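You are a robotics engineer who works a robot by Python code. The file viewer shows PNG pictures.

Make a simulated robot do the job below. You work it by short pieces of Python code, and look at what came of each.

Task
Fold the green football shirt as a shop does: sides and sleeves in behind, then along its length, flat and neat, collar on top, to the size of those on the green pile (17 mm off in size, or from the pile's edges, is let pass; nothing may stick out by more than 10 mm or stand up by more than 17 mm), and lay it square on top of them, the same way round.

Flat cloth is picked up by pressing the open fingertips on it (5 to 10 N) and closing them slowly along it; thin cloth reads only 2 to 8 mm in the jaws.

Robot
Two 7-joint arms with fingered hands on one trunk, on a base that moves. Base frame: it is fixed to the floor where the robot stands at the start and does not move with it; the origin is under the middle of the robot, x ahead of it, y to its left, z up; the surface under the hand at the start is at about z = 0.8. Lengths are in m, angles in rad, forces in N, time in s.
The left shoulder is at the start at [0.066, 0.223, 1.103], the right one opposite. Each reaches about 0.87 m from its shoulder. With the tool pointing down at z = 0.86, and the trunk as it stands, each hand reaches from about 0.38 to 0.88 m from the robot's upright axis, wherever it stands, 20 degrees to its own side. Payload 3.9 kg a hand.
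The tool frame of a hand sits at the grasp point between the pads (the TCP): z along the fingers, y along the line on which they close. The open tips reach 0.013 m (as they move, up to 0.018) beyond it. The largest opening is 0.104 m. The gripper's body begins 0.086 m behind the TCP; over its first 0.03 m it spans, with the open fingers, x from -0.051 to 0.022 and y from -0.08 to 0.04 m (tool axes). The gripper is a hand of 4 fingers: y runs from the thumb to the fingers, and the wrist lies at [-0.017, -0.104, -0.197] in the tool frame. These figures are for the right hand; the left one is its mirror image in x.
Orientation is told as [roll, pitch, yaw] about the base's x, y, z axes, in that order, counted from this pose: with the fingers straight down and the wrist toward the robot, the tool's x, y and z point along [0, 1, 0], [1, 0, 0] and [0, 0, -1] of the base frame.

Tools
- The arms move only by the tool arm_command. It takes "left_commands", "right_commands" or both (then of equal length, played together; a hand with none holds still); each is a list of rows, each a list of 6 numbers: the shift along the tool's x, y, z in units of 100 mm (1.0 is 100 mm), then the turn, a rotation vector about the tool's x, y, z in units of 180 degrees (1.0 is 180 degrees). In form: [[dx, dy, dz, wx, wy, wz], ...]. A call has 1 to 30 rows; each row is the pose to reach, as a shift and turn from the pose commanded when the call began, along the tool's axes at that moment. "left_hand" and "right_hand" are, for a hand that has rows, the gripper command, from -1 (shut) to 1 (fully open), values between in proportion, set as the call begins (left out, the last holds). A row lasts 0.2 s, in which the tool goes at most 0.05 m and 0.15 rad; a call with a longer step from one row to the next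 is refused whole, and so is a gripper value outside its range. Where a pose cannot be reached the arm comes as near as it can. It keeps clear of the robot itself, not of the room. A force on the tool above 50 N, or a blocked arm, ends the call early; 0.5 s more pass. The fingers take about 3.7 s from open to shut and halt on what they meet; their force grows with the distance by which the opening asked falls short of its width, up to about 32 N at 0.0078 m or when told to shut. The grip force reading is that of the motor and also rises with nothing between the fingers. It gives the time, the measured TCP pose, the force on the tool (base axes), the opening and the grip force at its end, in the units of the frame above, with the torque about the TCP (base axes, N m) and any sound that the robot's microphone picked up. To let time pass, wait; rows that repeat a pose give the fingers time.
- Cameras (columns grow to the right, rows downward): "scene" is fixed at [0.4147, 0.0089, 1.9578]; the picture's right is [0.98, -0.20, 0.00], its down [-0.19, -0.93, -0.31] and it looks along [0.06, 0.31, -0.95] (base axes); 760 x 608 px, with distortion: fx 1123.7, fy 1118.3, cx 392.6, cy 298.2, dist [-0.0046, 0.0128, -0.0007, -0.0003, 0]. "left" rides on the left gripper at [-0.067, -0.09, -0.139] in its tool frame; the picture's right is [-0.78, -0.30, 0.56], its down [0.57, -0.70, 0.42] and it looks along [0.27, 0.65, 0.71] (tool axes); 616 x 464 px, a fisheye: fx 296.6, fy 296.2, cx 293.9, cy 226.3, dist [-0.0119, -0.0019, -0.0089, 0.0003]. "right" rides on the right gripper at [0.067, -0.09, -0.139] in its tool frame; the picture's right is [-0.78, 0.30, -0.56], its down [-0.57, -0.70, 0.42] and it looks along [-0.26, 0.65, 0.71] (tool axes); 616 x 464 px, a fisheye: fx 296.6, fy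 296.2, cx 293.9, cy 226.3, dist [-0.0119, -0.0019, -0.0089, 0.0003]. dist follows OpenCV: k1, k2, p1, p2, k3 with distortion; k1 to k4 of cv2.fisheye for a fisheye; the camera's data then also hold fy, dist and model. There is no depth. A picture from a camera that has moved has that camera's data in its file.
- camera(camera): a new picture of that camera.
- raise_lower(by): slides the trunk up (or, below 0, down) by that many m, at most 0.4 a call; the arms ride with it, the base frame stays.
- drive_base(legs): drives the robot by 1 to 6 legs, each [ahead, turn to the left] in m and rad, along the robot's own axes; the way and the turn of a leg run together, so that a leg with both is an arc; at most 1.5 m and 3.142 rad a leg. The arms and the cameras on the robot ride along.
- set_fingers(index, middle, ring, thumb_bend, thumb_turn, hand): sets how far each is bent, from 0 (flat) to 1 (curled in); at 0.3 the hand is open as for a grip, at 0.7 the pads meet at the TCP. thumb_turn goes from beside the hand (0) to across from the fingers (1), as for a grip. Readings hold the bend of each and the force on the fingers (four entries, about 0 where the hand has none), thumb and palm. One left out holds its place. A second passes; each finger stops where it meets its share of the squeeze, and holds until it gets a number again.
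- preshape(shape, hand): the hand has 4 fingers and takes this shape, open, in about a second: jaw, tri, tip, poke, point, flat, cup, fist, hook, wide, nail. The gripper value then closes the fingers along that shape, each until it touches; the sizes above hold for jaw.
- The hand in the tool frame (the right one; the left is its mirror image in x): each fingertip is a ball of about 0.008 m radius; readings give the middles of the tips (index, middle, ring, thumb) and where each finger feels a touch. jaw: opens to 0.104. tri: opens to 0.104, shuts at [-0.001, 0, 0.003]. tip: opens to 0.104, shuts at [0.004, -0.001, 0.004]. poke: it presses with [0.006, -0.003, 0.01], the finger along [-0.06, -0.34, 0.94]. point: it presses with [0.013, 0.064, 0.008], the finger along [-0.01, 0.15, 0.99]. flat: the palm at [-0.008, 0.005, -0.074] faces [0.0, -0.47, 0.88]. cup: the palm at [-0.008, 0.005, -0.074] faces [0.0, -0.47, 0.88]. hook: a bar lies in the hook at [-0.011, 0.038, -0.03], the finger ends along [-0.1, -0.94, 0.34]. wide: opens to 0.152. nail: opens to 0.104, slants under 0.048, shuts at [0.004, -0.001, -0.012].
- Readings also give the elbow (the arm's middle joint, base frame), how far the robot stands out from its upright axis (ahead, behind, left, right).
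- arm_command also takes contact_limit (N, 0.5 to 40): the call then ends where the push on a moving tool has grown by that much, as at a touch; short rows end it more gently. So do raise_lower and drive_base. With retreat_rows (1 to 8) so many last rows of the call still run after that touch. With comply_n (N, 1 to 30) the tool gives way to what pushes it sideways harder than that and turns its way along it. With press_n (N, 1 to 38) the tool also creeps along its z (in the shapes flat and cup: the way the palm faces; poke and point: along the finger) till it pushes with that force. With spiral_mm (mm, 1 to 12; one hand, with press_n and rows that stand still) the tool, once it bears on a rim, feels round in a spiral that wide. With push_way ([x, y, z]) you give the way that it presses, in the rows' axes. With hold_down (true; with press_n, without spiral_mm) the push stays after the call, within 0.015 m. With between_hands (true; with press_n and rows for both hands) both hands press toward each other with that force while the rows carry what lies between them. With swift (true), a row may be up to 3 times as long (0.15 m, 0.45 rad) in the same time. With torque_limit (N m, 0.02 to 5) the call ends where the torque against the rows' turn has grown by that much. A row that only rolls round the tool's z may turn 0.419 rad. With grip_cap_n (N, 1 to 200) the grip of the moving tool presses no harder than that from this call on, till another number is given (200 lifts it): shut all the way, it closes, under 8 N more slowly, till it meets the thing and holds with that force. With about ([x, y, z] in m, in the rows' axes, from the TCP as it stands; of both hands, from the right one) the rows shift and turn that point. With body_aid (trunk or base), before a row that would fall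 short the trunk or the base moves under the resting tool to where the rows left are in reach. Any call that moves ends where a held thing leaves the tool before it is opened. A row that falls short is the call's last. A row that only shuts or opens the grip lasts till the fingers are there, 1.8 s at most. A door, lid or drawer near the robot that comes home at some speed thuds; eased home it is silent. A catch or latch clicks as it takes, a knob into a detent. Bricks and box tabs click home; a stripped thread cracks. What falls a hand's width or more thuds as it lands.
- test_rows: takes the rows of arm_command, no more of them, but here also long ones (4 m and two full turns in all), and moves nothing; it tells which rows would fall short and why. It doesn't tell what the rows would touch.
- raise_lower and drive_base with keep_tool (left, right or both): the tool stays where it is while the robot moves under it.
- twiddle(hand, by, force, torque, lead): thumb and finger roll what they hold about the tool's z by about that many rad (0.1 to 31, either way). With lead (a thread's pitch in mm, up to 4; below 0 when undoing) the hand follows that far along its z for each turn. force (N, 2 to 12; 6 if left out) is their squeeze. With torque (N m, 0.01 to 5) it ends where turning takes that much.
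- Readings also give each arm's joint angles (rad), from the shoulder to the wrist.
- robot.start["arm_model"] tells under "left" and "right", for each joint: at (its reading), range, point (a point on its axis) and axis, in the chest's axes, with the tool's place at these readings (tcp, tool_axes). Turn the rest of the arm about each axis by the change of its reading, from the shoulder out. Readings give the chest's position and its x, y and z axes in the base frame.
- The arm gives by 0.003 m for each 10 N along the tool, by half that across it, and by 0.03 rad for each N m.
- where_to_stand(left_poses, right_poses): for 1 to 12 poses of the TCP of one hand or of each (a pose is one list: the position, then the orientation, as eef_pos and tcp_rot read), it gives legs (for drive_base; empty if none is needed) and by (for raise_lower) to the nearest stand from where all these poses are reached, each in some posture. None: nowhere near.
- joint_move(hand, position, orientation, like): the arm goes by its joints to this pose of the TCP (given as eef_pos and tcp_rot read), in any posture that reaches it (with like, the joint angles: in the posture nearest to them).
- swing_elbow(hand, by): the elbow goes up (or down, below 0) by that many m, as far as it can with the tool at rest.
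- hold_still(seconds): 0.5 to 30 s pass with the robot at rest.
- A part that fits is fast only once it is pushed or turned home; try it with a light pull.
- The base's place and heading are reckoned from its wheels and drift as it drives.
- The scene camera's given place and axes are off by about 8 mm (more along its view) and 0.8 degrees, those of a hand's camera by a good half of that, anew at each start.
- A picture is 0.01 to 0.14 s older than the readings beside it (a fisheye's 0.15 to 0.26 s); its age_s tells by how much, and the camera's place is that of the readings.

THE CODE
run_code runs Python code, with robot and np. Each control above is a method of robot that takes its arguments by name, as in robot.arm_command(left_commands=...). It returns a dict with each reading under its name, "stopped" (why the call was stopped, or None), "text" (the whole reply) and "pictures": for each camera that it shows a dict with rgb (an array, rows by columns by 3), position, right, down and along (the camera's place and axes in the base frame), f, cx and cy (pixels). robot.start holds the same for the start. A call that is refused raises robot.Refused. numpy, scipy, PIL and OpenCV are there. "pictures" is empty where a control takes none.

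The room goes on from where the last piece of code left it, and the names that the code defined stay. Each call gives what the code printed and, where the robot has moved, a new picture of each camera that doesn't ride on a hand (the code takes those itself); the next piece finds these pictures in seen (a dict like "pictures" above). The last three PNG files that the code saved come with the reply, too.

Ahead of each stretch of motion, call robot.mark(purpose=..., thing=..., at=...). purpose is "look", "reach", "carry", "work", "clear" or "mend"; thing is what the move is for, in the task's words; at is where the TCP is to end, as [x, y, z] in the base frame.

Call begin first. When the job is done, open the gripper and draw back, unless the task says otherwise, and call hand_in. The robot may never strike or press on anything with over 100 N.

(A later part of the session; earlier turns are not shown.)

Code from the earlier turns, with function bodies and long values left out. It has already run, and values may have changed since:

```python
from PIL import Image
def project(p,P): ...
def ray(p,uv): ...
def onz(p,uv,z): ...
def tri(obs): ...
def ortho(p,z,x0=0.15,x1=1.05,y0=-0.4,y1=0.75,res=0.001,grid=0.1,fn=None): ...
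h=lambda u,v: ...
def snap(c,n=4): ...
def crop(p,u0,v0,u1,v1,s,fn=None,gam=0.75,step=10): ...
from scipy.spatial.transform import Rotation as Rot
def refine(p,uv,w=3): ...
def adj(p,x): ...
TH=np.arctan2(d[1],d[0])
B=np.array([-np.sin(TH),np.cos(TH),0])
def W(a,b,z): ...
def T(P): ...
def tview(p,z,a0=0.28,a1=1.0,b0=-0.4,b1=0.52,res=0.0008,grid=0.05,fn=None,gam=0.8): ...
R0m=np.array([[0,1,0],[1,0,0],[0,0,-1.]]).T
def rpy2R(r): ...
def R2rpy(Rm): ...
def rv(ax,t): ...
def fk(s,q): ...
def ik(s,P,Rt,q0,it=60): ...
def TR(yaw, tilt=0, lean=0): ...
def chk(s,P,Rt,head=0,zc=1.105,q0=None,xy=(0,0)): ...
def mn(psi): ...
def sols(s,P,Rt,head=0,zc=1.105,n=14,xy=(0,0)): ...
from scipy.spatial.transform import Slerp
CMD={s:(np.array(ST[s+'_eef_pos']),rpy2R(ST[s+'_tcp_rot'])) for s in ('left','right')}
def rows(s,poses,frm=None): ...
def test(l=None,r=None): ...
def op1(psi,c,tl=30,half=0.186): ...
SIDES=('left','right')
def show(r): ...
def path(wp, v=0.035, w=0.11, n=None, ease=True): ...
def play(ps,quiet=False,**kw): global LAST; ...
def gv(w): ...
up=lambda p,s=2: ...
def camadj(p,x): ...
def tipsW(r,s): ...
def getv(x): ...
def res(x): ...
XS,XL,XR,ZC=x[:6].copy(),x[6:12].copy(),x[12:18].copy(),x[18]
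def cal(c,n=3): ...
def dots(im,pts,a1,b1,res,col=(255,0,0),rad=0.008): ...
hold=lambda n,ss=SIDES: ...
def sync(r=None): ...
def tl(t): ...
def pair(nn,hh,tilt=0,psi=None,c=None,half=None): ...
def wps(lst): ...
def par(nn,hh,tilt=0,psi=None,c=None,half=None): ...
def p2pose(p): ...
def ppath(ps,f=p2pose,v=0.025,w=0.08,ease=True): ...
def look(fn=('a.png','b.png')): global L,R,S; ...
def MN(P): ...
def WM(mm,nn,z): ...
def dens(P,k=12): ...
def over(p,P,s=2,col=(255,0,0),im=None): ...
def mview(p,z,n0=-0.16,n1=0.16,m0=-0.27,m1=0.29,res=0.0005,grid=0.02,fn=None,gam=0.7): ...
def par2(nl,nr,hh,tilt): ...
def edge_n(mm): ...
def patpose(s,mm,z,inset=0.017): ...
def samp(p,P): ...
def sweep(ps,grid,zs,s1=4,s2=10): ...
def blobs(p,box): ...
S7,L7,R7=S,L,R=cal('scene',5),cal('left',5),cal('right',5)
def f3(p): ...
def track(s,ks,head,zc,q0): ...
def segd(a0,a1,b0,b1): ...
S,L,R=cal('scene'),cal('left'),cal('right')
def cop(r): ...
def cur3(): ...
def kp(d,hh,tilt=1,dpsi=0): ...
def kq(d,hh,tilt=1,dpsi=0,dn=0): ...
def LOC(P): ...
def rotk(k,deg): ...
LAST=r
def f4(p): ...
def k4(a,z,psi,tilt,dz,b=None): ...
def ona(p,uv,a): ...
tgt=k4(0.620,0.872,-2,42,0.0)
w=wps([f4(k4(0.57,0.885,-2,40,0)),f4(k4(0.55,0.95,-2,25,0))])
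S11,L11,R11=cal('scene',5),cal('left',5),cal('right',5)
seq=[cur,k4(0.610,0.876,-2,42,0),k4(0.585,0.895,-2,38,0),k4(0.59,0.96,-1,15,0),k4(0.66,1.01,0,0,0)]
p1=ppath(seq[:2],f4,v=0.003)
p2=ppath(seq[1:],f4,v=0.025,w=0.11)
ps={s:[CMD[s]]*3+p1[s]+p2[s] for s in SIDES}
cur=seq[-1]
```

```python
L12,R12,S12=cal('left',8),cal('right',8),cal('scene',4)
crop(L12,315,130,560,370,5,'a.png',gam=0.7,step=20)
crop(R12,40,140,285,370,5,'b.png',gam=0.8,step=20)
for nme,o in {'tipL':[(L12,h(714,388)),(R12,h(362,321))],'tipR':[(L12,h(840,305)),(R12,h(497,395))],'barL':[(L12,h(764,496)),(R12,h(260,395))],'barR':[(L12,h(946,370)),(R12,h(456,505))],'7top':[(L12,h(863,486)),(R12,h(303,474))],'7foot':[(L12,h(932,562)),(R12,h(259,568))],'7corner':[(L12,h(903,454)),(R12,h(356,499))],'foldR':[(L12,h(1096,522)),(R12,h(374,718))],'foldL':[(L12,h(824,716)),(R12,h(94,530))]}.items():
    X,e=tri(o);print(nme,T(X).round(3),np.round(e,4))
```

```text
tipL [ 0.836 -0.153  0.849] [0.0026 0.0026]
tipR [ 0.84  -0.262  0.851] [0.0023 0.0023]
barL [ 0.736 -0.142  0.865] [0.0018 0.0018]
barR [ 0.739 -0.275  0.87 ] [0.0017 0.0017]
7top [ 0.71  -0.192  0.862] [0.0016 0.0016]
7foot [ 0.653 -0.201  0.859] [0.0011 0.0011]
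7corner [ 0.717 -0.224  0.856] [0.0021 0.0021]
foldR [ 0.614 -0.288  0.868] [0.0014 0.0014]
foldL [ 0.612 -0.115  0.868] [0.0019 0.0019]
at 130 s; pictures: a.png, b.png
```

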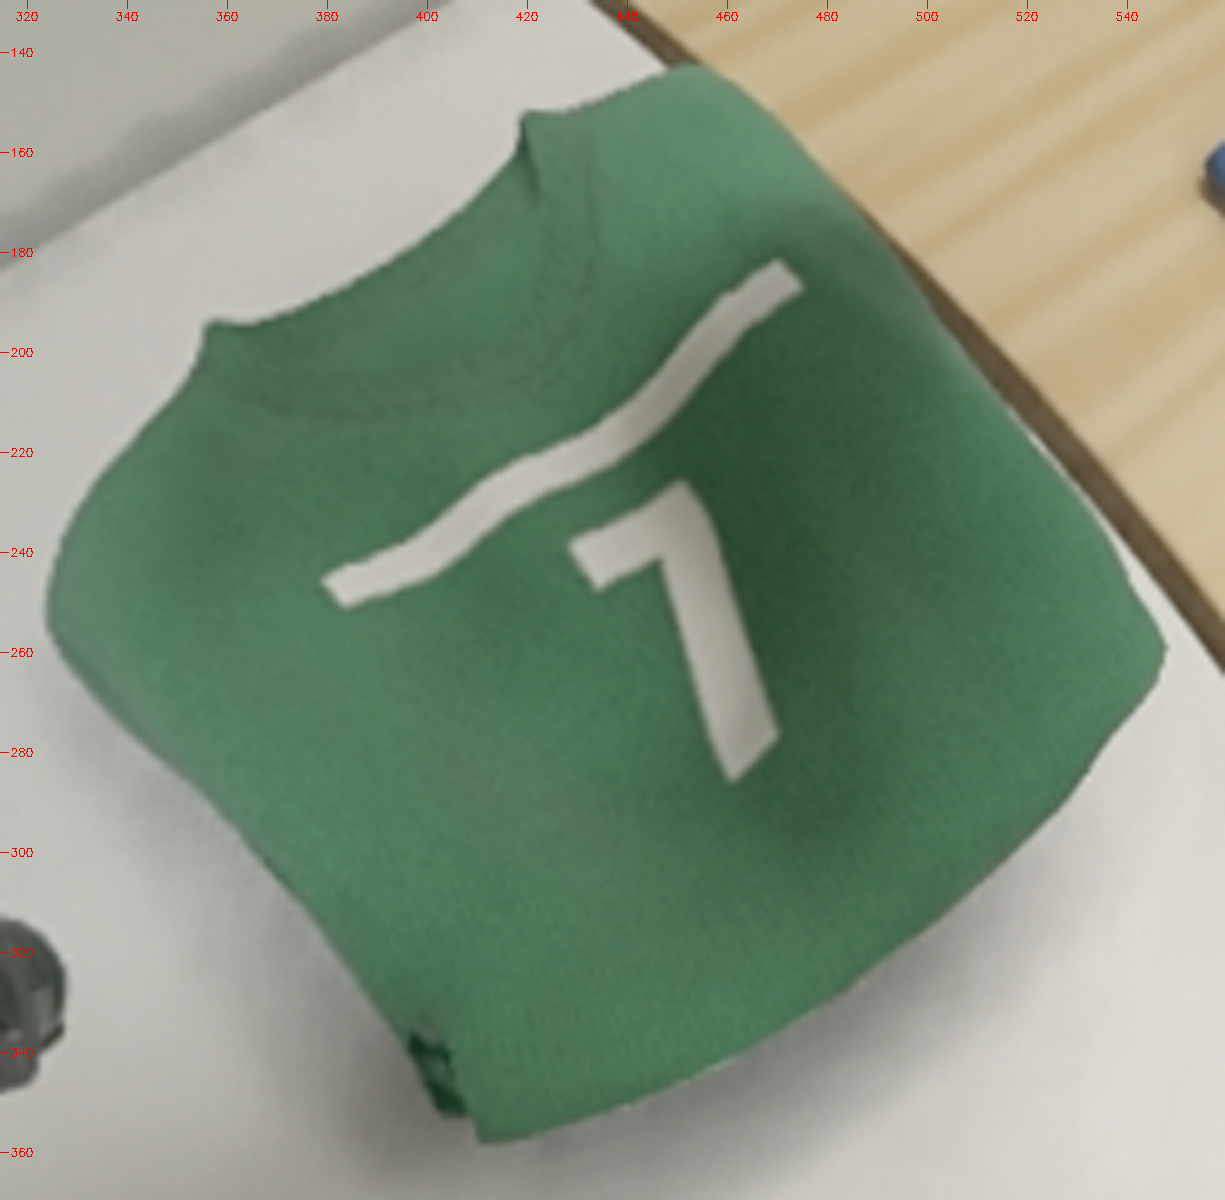

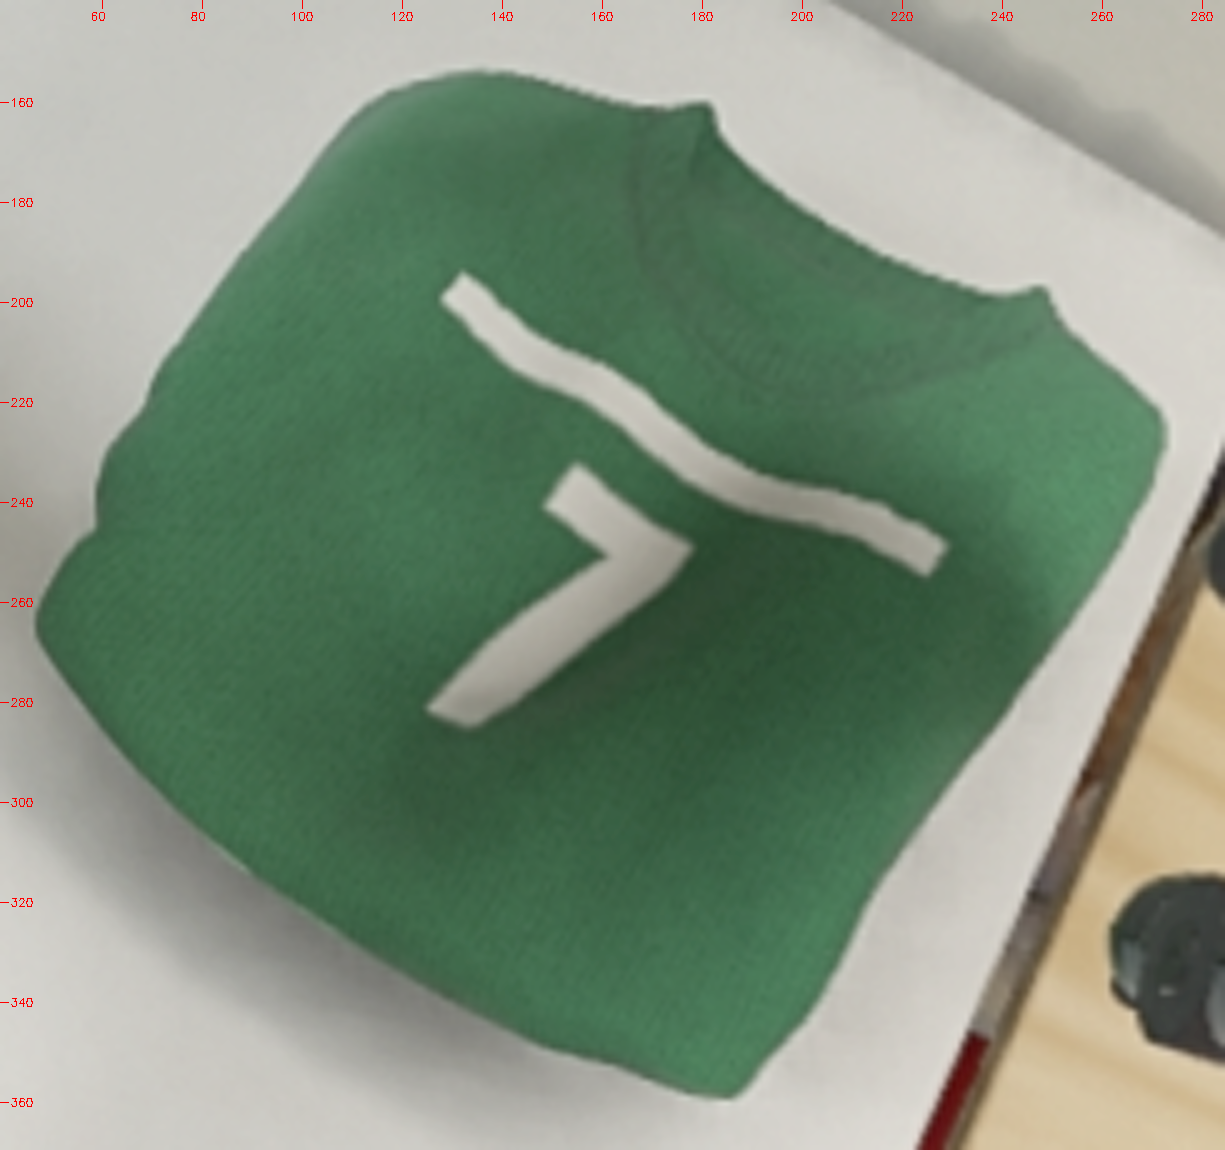

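```python
SG={'left':1,'right':-1}
def idx(s,w): return np.array([-SG[s]*(0.007+0.045*w),0.008+w/2,0.004])
def thb(s,w): return np.array([0,-0.009-w/2,0.003])
def shp(s,I,yaw,lam,tilt,w,pitch=0):
    # pose from the index tip's middle I (table axes); pitch turns about the table's b axis
    Rm=rv(B,-np.radians(pitch))@rv([0,0,1],TH+np.radians(yaw))@rv([0,1,0],-np.radians(tilt))@rv([1,0,0],np.radians(SG[s]*lam))@R0m
    return (W(*I)-Rm@idx(s,w),Rm)
IL=np.array([0.814,-0.148,0.85]);IR=np.array([0.817,-0.263,0.85])
YAW={'left':-63,'right':76};W0={'left':0.07,'right':0.048};II={'left':IL,'right':IR}
qq={s:np.array(LAST[s+'_joint angles']) for s in SIDES}
for lam in (20,30,40):
    o={s:shp(s,II[s],YAW[s],lam,0,W0[s]) for s in SIDES}
    for s in SIDES:
        q=qq[s];P0,R0_=CMD[s]
        for u in (0.3,0.6,1):
            q,e,mg,pts=chk(s,P0+u*(o[s][0]-P0),Slerp([0,1],Rot.from_matrix([R0_,o[s][1]]))(u).as_matrix(),-2.1,1.105,q)
        print(lam,s,'thumb',T(o[s][0]+o[s][1]@thb(s,W0[s])).round(3),'e',round(e,4),q.round(2),'wrist',pts[5].round(2),'el',pts[3].round(2))
    print(tl(test([o['left']],[o['right']])))
```

```text
20 left thumb [ 0.783 -0.066  0.854] e 0.0 [ 1.47  0.59 -1.55  0.98  1.47 -0.64 -0.15] wrist [ 0.69  0.14 -0.06] el [0.37 0.28 0.  ]
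20 right thumb [ 0.809 -0.328  0.854] e 0.0823 [ 1.45  0.22 -0.76  0.23  1.62 -1.1  -1.62] wrist [ 0.73 -0.18 -0.07] el [ 0.38 -0.22 -0.03]
right hand would fall short: row 1 (row 1: the arm is stretched; short by 0.089 m and 0.559 rad; no clear posture reaches the last pose from here; it does with the base 0.2 m ahead and 0.0 to the left; with body_aid the robot looks for a place from which the rows are in reach)
30 left thumb [ 0.782 -0.067  0.856] e 0.0 [ 1.49  0.65 -1.68  1.14  1.1  -0.57  0.18] wrist [ 0.67  0.12 -0.07] el [0.37 0.29 0.01]
30 right thumb [ 0.808 -0.328  0.855] e 0.0549 [ 1.34  0.31 -0.77  0.47  1.59 -0.96 -1.6 ] wrist [ 0.72 -0.18 -0.08] el [ 0.38 -0.18 -0.02]
right hand would fall short: row 1 (row 1: the arm is stretched; short by 0.061 m and 0.419 rad; no clear posture reaches the last pose from here; it does with the base 0.1 m ahead and 0.0 to the left; with body_aid the robot looks for a place from which the rows are in reach)
40 left thumb [ 0.781 -0.067  0.857] e 0.0 [ 1.48  0.66 -1.73  1.22  0.74 -0.6   0.44] wrist [ 0.65  0.1  -0.08] el [0.37 0.3  0.01]
40 right thumb [ 0.807 -0.328  0.857] e 0.0278 [ 1.32  0.3  -0.73  0.46  1.59 -0.84 -1.74] wrist [ 0.72 -0.18 -0.09] el [ 0.38 -0.18 -0.02]
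right hand would fall short: row 1 (row 1: the arm is stretched; short by 0.03 m and 0.209 rad; no clear posture reaches the last pose from here; it does with the base 0.1 m ahead and 0.0 to the left; with body_aid the robot looks for a place from which the rows are in reach)
at 130 s; pictures: scene
```

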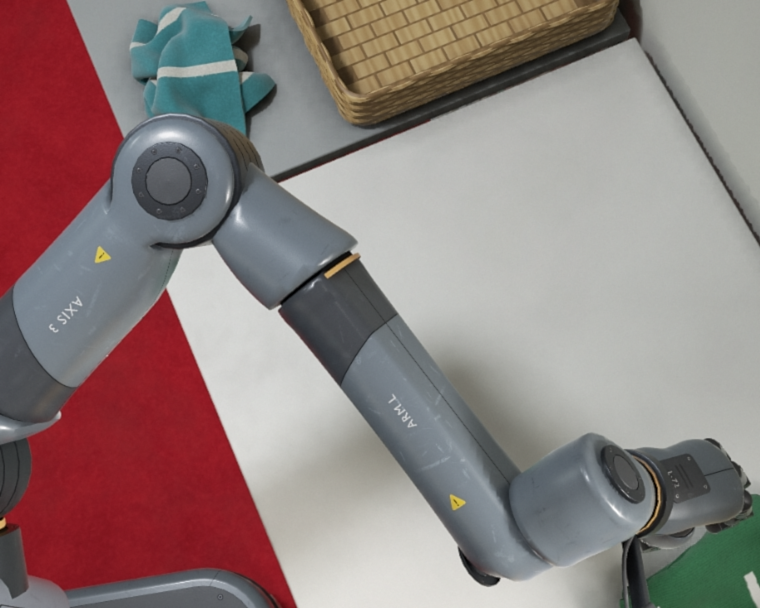

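```python
def seqchk(poses,head,xy,zc=1.105):
    for s in SIDES:
        q=qq[s].copy();P0,R0_=CMD[s];out=[]
        for o in poses:
            for u in (0.3,0.6,1):
                q,e,mg,pts=chk(s,P0+u*(o[s][0]-P0),Slerp([0,1],Rot.from_matrix([R0_,o[s][1]]))(u).as_matrix(),head,zc,q,xy)
            P0,R0_=o[s];out.append(f'{mg.min():.2f}j{mg.argmin()+1}(j4 {q[3]:.2f} j6 {q[5]:.2f})'+(f'!{e*1000:.0f}' if e>0.002 else ''))
        print('  ',s,out)
for lam in (25,35):
    poses=[{s:shp(s,II[s]+[0,0,0.06],YAW[s],lam,0,W0[s]) for s in SIDES},{s:shp(s,II[s],YAW[s],lam,0,W0[s]) for s in SIDES},{s:shp(s,II[s],YAW[s],lam,20,0) for s in SIDES},{s:shp(s,II[s]+[-0.135,0,0.175],YAW[s],lam,25,0,25) for s in SIDES},{s:shp(s,II[s]+[0,0,0.02],YAW[s],lam,30,0) for s in SIDES}]
    for head,d in ((10,0.035),(12,0.06)):
        print(lam,head,d);seqchk(poses,head,(d,0.003))
```

```text
25 10 0.035
   left ['0.77j2(j4 0.98 j6 -0.70)', '0.70j2(j4 0.92 j6 -0.68)', '0.72j2(j4 0.97 j6 -0.36)', '0.69j4(j4 1.82 j6 -0.72)', '0.76j2(j4 1.02 j6 -0.22)']
   right ['0.75j4(j4 0.79 j6 -1.15)', '0.68j4(j4 0.72 j6 -1.10)', '0.52j4(j4 0.56 j6 -1.13)', '0.65j4(j4 1.86 j6 -0.91)', '0.32j4(j4 0.36 j6 -1.23)']
25 12 0.06
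   left ['0.82j2(j4 1.13 j6 -0.69)', '0.75j2(j4 1.07 j6 -0.69)', '0.75j2(j4 1.09 j6 -0.40)', '0.63j4(j4 1.89 j6 -0.76)', '0.77j2(j4 1.13 j6 -0.27)']
   right ['0.90j6(j4 1.12 j6 -1.11)', '0.96j6(j4 1.08 j6 -1.05)', '0.96j6(j4 1.00 j6 -1.04)', '0.53j4(j4 1.99 j6 -0.85)', '0.87j6(j4 0.95 j6 -1.14)']
35 10 0.035
   left ['0.82j2(j4 1.13 j6 -0.65)', '0.75j2(j4 1.05 j6 -0.66)', '0.70j2(j4 0.99 j6 -0.41)', '0.73j4(j4 1.78 j6 -0.80)', '0.70j2(j4 1.00 j6 -0.30)']
   right ['1.07j6(j4 1.12 j6 -0.94)', '1.04j4(j4 1.07 j6 -0.89)', '0.95j4(j4 0.99 j6 -0.89)', '0.55j4(j4 1.97 j6 -0.68)', '0.91j4(j4 0.94 j6 -0.98)']
35 12 0.06
   left ['0.84j2(j4 1.25 j6 -0.66)', '0.78j2(j4 1.17 j6 -0.69)', '0.72j2(j4 1.10 j6 -0.46)', '0.67j4(j4 1.85 j6 -0.85)', '0.73j2(j4 1.11 j6 -0.36)']
   right ['1.11j6(j4 1.35 j6 -0.90)', '1.17j6(j4 1.31 j6 -0.84)', '1.14j5(j4 1.24 j6 -0.81)', '0.43j4(j4 2.08 j6 -0.61)', '1.09j2(j4 1.20 j6 -0.92)']
at 130 s; pictures: none, as the robot has not moved
```

```python
LAM=30
robot.mark(purpose='mend',thing='green football shirt',at=list(shp('left',IL+[0,0,0.045],YAW['left'],LAM,0,W0['left'])[0]))
r=robot.drive_base(legs=[[0.04,float(np.radians(12.3))]],keep_tool='both');LAST=r;sync();show(r);print(r['text'].split('\n')[-5:])
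hov={s:shp(s,II[s]+[0,0,0.045],YAW[s],LAM,0,W0[s]) for s in SIDES}
ps=path({s:[hov[s]] for s in SIDES},v=0.04,w=0.115)
print(len(ps['left']),tl(test(ps['left'],ps['right'])))
```

```text
t 133.1 stopped None
left [ 0.66   -0.0768  1.0097] rot [-8.  -0.1 12.7] F [0.2, 0.0, 0.3] w 0.0356 g 0.0 ff [0.0, 0.1, 0.1, 0.0, 0.0, 0.1]
right [ 0.6601 -0.3168  1.0102] rot [ 7.9 -0.1 12.4] F [0.0, 0.0, -0.1] w 0.0357 g 0.1 ff [0.0, 0.1, 0.0, 0.0, 0.0, 0.1]
['trunk travel left (down, up): [-0.555, 0.385]', 'robot x, y, heading: [0.0408, 0.0006, 0.18]', 'stands out: [0.7, 0.24, 0.37, 0.55]', 'chest position: [0.0397, 0.003, 1.105]', 'chest axes: [[0.9844, 0.1757, -0.0003], [-0.1757, 0.9844, -0.0003], [0.0002, 0.0004, 1.0]]']
16 every row is in reach
at 133 s; pictures: scene
```

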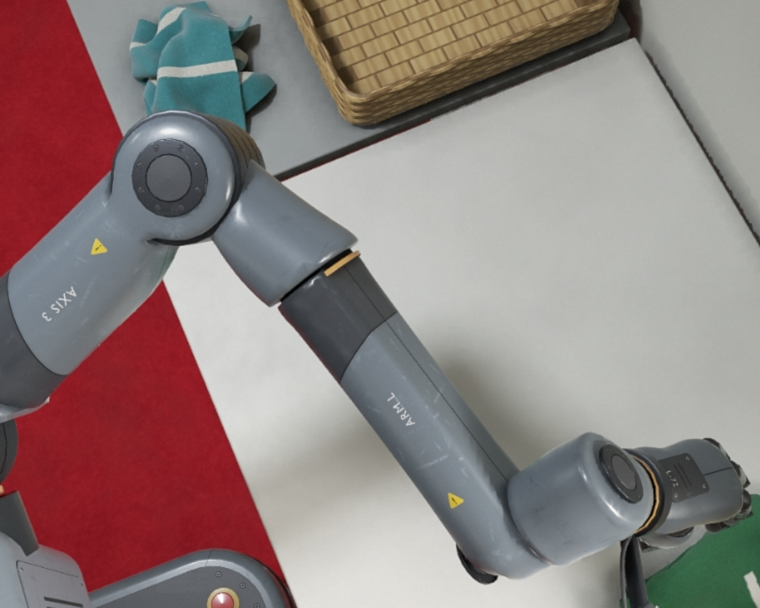

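```python
r=play(ps,left_hand=gv(W0['left']),right_hand=gv(W0['right']))
print(r['left_fingertips'],r['right_fingertips'],T(tipsW(r,'left')).round(3),T(tipsW(r,'right')).round(3))
look()
L13,R13=L,R
ims=[]
for s,c in (('left',L),('right',R)):
    im=tview(c,0.852,0.66,0.88,-0.35,-0.05,0.00045,grid=0.02);dots(im,T(tipsW(r,s)),0.88,-0.05,0.00045);ims.append(im)
Image.fromarray(np.hstack(ims)).save('c.png')
```

```text
t 136.7 stopped None
left [ 0.8005 -0.1071  0.9035] rot [ 30.    0.1 -50.5] F [0.2, -0.2, 0.1] w 0.0701 g 0.0 ff [0.0, 0.1, 0.0, 0.0, 0.0, 0.0]
right [ 0.8149 -0.2959  0.9035] rot [-29.8   0.   88.8] F [0.3, -0.1, 0.5] w 0.0473 g 0.0 ff [0.0, 0.0, 0.0, 0.0, 0.0, 0.0]
[[-0.0107, 0.0421, 0.004], [0.011, 0.0436, 0.0041], [0.0332, 0.043, 0.0012], [0.0009, -0.0435, 0.0031]] [[0.0097, 0.0324, 0.0033], [-0.0116, 0.0319, 0.0037], [-0.032, 0.0315, -0.0003], [-0.0002, -0.0331, 0.003]] [[ 0.813 -0.148  0.895]
 [ 0.831 -0.141  0.905]
 [ 0.846 -0.132  0.919]
 [ 0.783 -0.067  0.901]] [[ 0.816 -0.263  0.896]
 [ 0.834 -0.268  0.906]
 [ 0.849 -0.272  0.92 ]
 [ 0.809 -0.328  0.901]]
at 137 s; pictures: scene, a.png, b.png, c.png
```

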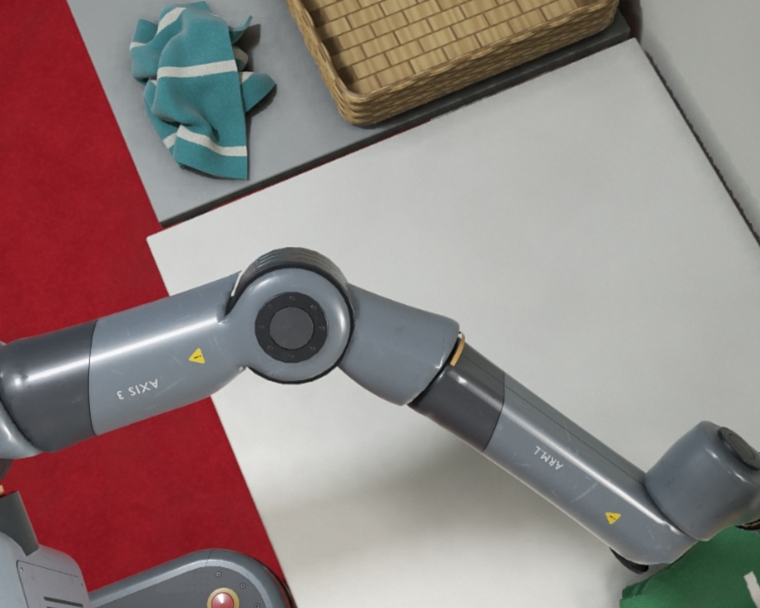

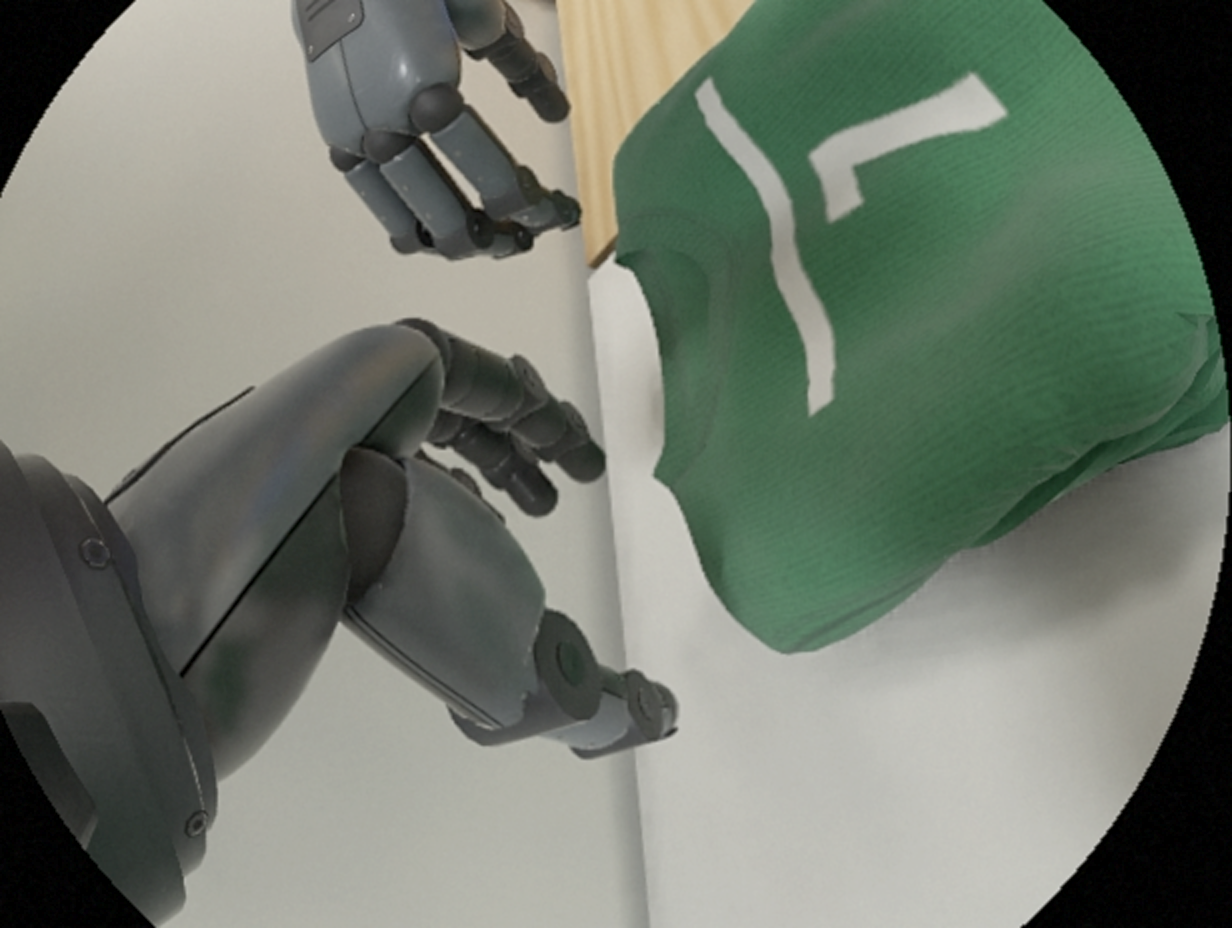

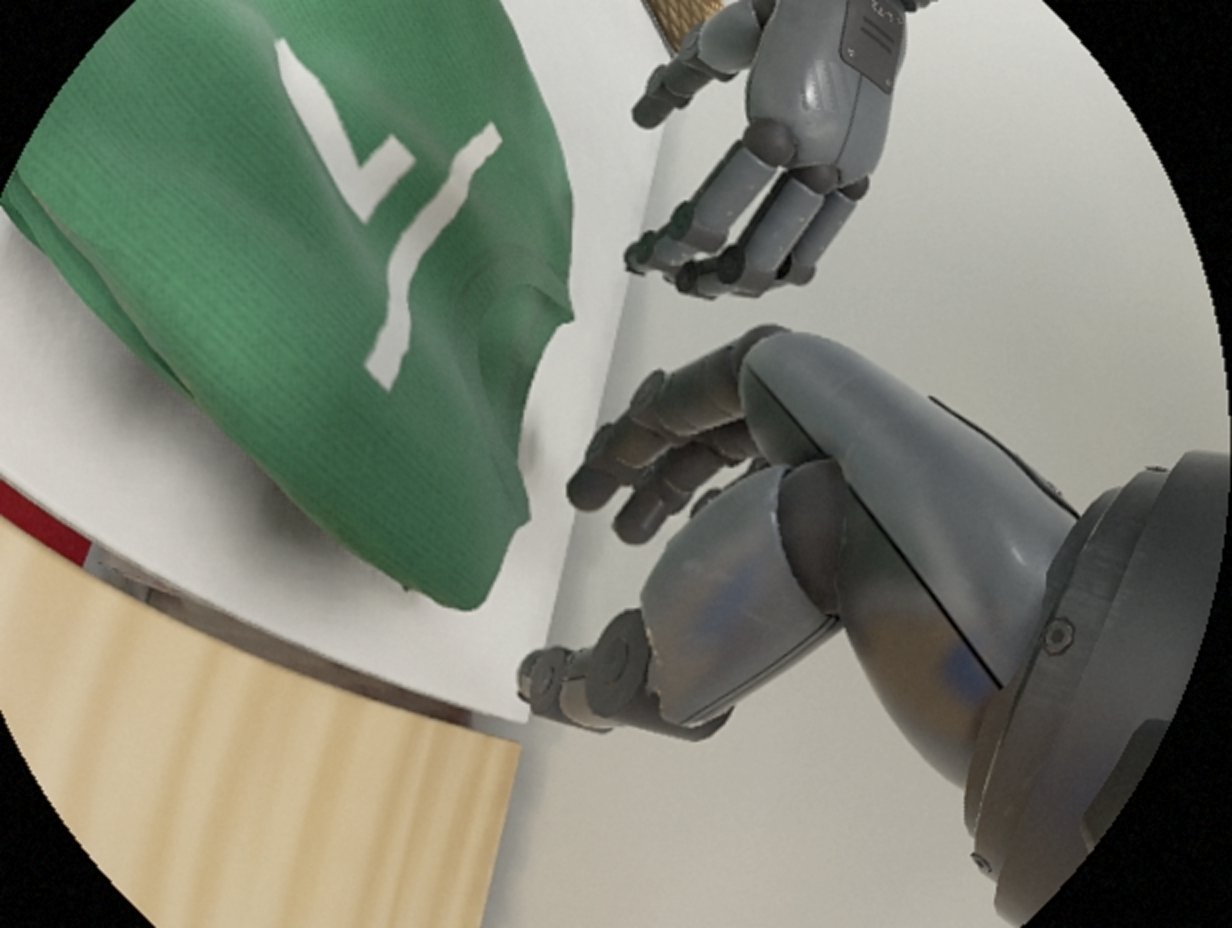

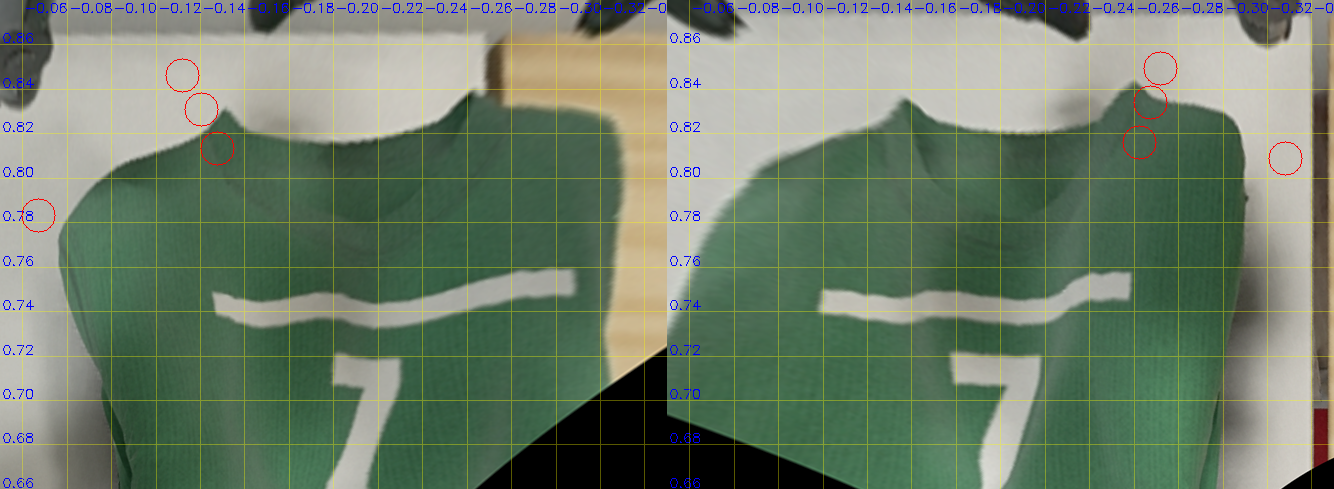

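```python
look()
print(SG, YAW, W0, IL, IR, LAM, B)
print(LAST['text'][:3000])
Image.fromarray(up(S)).save('c.png') if False else crop(S,380,120,760,420,3,'c.png',step=20)
```

```text
{'left': 1, 'right': -1} {'left': -63, 'right': 76} {'left': 0.07, 'right': 0.048} [ 0.814 -0.148  0.85 ] [ 0.817 -0.263  0.85 ] 30 [-0.21770669  0.97601424  0.        ]
t: 136.7
left_eef_pos: [0.8046, 0.0697, 0.9035]
left_tcp_rot: [0.523, 0.001, -0.881]
left_contact_force: [0.2, -0.2, 0.1]
left_wrist_torque: [0.04, 0.03, 0.0]
left_gripper_width: 0.0701
left_grip_force: 0.0
left_shape: jaw
left_bend: [0.43, 0.43, 0.43, 0.43, 0.99]
left_finger forces: [0.0, 0.1, 0.0, 0.0, 0.0, 0.0]
left_fingertips: [[-0.0107, 0.0421, 0.004], [0.011, 0.0436, 0.0041], [0.0332, 0.043, 0.0012], [0.0009, -0.0435, 0.0031]]
left_joint angles: [1.709, 0.396, -1.796, 1.101, 1.311, -0.55, 0.148]
left_elbow: [0.3769, 0.2708, 1.1569]
right_eef_pos: [0.8598, -0.1114, 0.9035]
right_tcp_rot: [-0.52, 0.0, 1.55]
right_contact_force: [0.3, -0.1, 0.5]
right_wrist_torque: [-0.02, 0.06, 0.01]
right_gripper_width: 0.0473
right_grip_force: 0.0
right_shape: jaw
right_bend: [0.52, 0.52, 0.51, 0.52, 1.0]
right_finger forces: [0.0, 0.0, 0.0, 0.0, 0.0, 0.0]
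right_fingertips: [[0.0097, 0.0324, 0.0033], [-0.0116, 0.0319, 0.0037], [-0.032, 0.0315, -0.0003], [-0.0002, -0.0331, 0.003]]
right_joint angles: [1.115, 0.806, -0.73, 1.014, 1.592, -1.028, -1.325]
right_elbow: [0.4321, -0.298, 1.059]
left joints allow a turn about the tool's z of: [0.0, 0.0]
right joints allow a turn about the tool's z of: [2.618, -0.349]
trunk travel left (down, up): [-0.555, 0.385]
robot x, y, heading: [0.0408, 0.0006, 0.18]
stands out: [0.83, 0.24, 0.29, 0.44]
chest position: [0.0399, 0.0026, 1.1054]
chest axes: [[0.9845, 0.1753, -0.0003], [-0.1753, 0.9845, 0.0001], [0.0004, 0.0, 1.0]]
at 137 s; pictures: a.png, b.png, c.png
```

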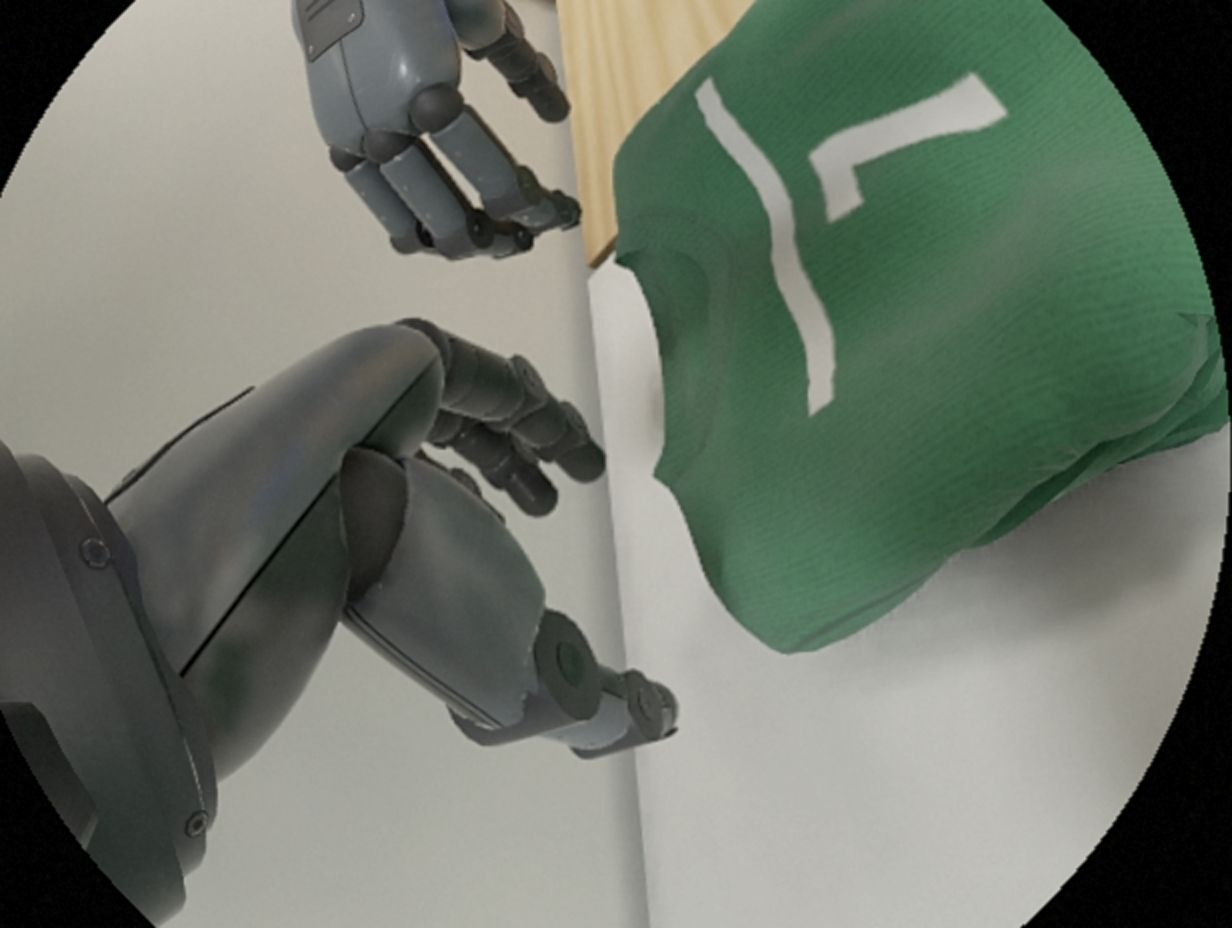

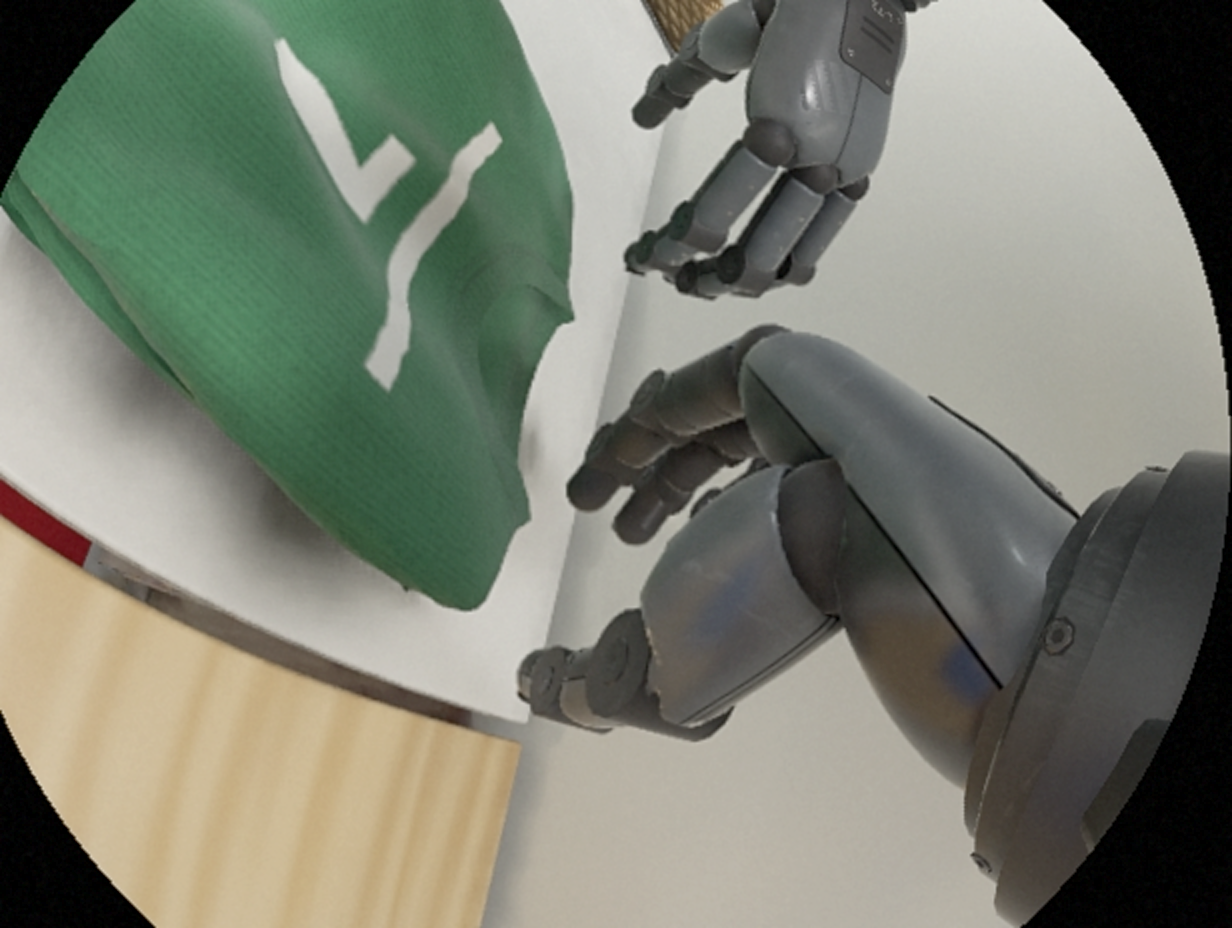

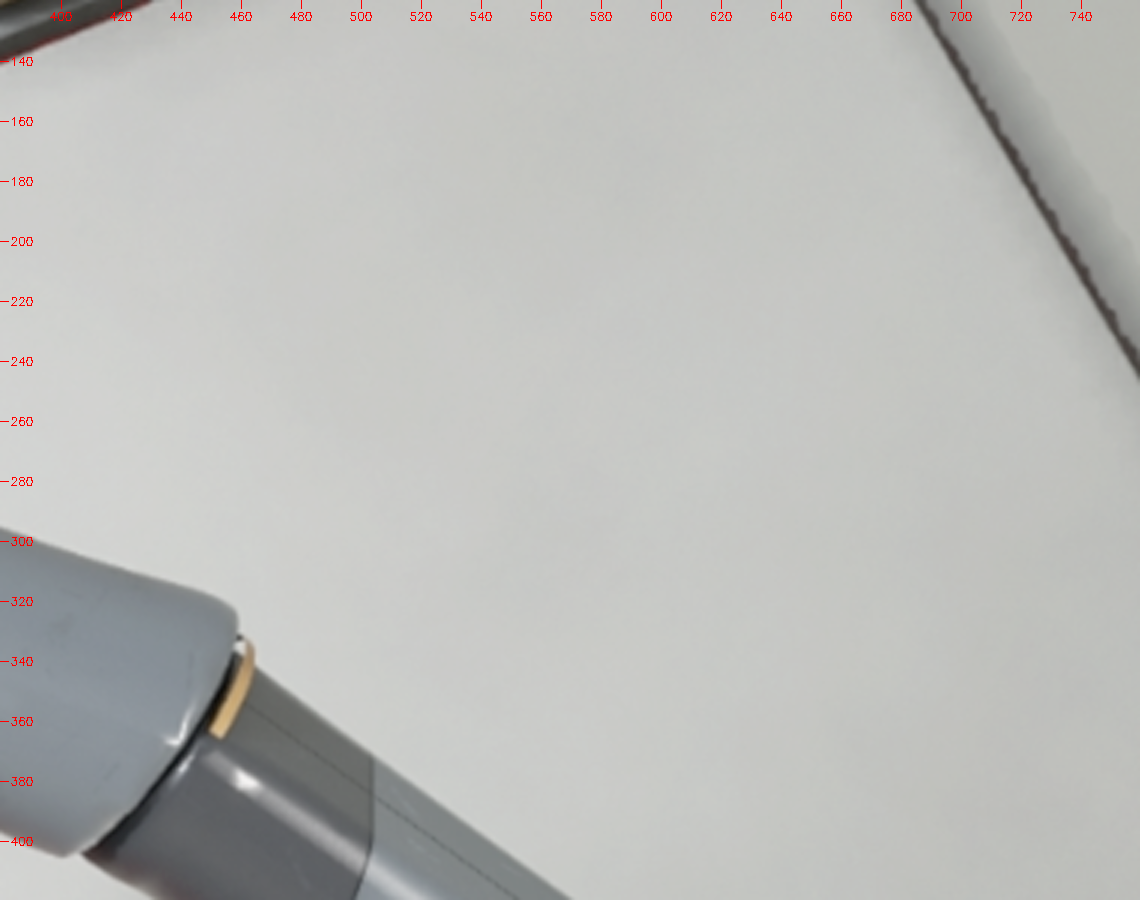

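```python
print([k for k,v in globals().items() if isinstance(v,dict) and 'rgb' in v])
tview(S,0.84,0.5,0.95,-0.3,0.1,0.0005,0.05,'c.png')
S0_=adj(robot.start['pictures']['scene'],XS)
tview(S0_,0.806,0.3,0.95,-0.2,0.5,0.0007,0.05,'a.png')
```

```text
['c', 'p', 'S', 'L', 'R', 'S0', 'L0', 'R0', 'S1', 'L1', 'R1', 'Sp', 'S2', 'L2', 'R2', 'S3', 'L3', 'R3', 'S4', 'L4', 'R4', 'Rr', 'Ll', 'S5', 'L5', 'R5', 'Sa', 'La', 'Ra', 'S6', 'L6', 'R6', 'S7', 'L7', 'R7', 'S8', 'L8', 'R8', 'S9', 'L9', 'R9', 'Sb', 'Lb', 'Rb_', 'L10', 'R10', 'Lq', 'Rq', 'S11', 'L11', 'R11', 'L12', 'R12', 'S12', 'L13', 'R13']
at 137 s; pictures: c.png, a.png
```

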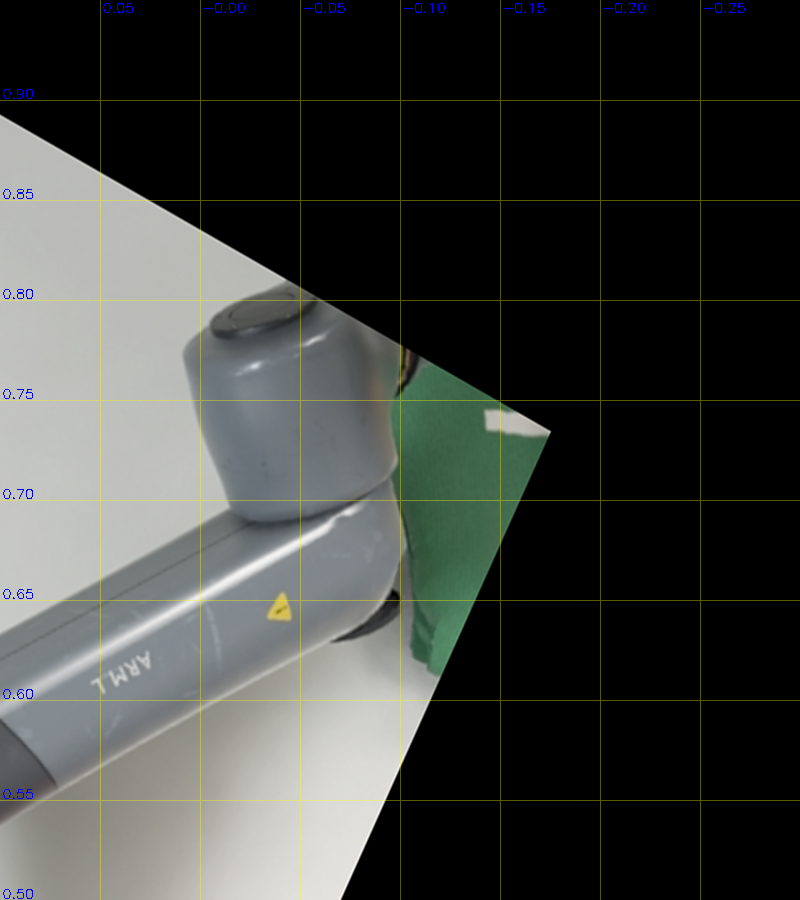

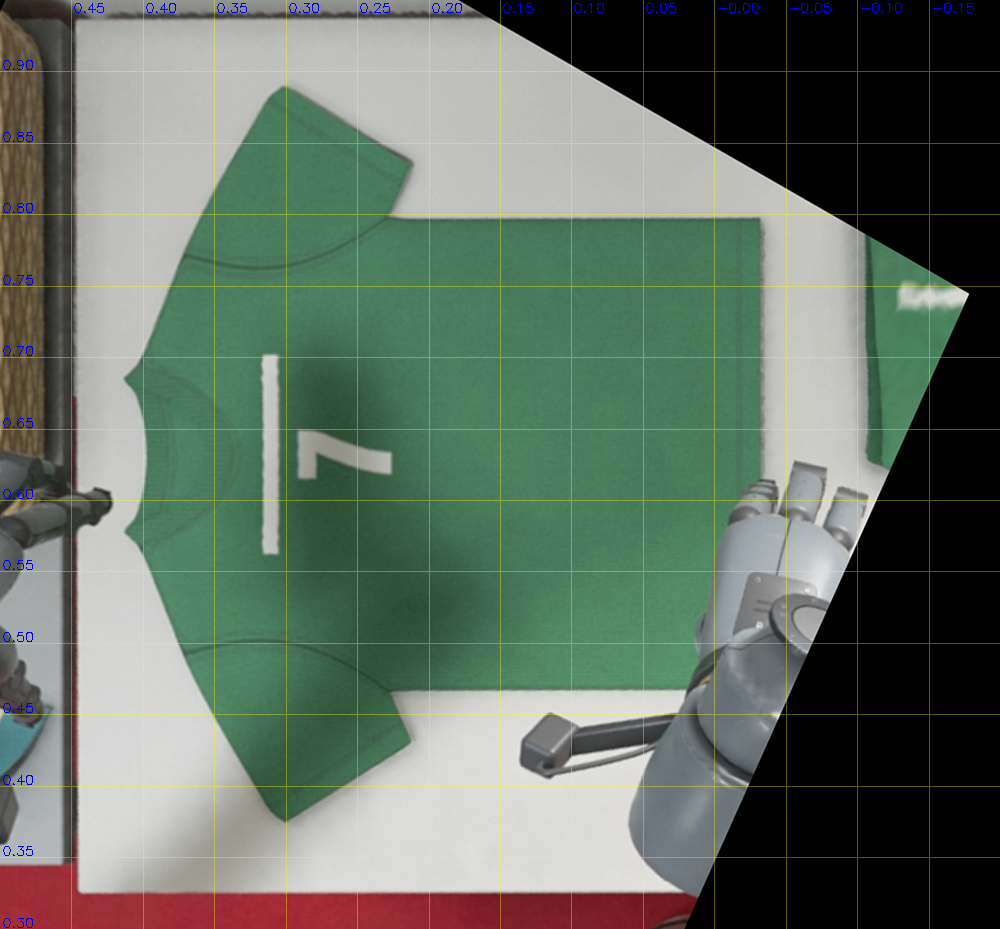

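```python
ims=[np.array(tview(p,0.85,0.56,0.88,-0.36,-0.03,0.0006,0.05)) for p in (L12,R12,S12,L)]
print([i.shape for i in ims])
Image.fromarray(np.vstack([np.hstack(ims[:2]),np.hstack(ims[2:])])).save('c.png')
g=lambda p:(255*(up(p)/255.)**0.75).astype(np.uint8)
Image.fromarray(g(L12)).save('a.png');Image.fromarray(g(R12)).save('b.png')
for p in (L12,R12,L,R): print(T(p['position']).round(3))
```

```text
[(534, 550, 3), (534, 550, 3), (534, 550, 3), (534, 550, 3)]
[ 0.574 -0.125  1.159]
[ 0.574 -0.269  1.159]
[ 0.646 -0.088  0.992]
[ 0.668 -0.349  0.991]
at 137 s; pictures: c.png, a.png, b.png
```

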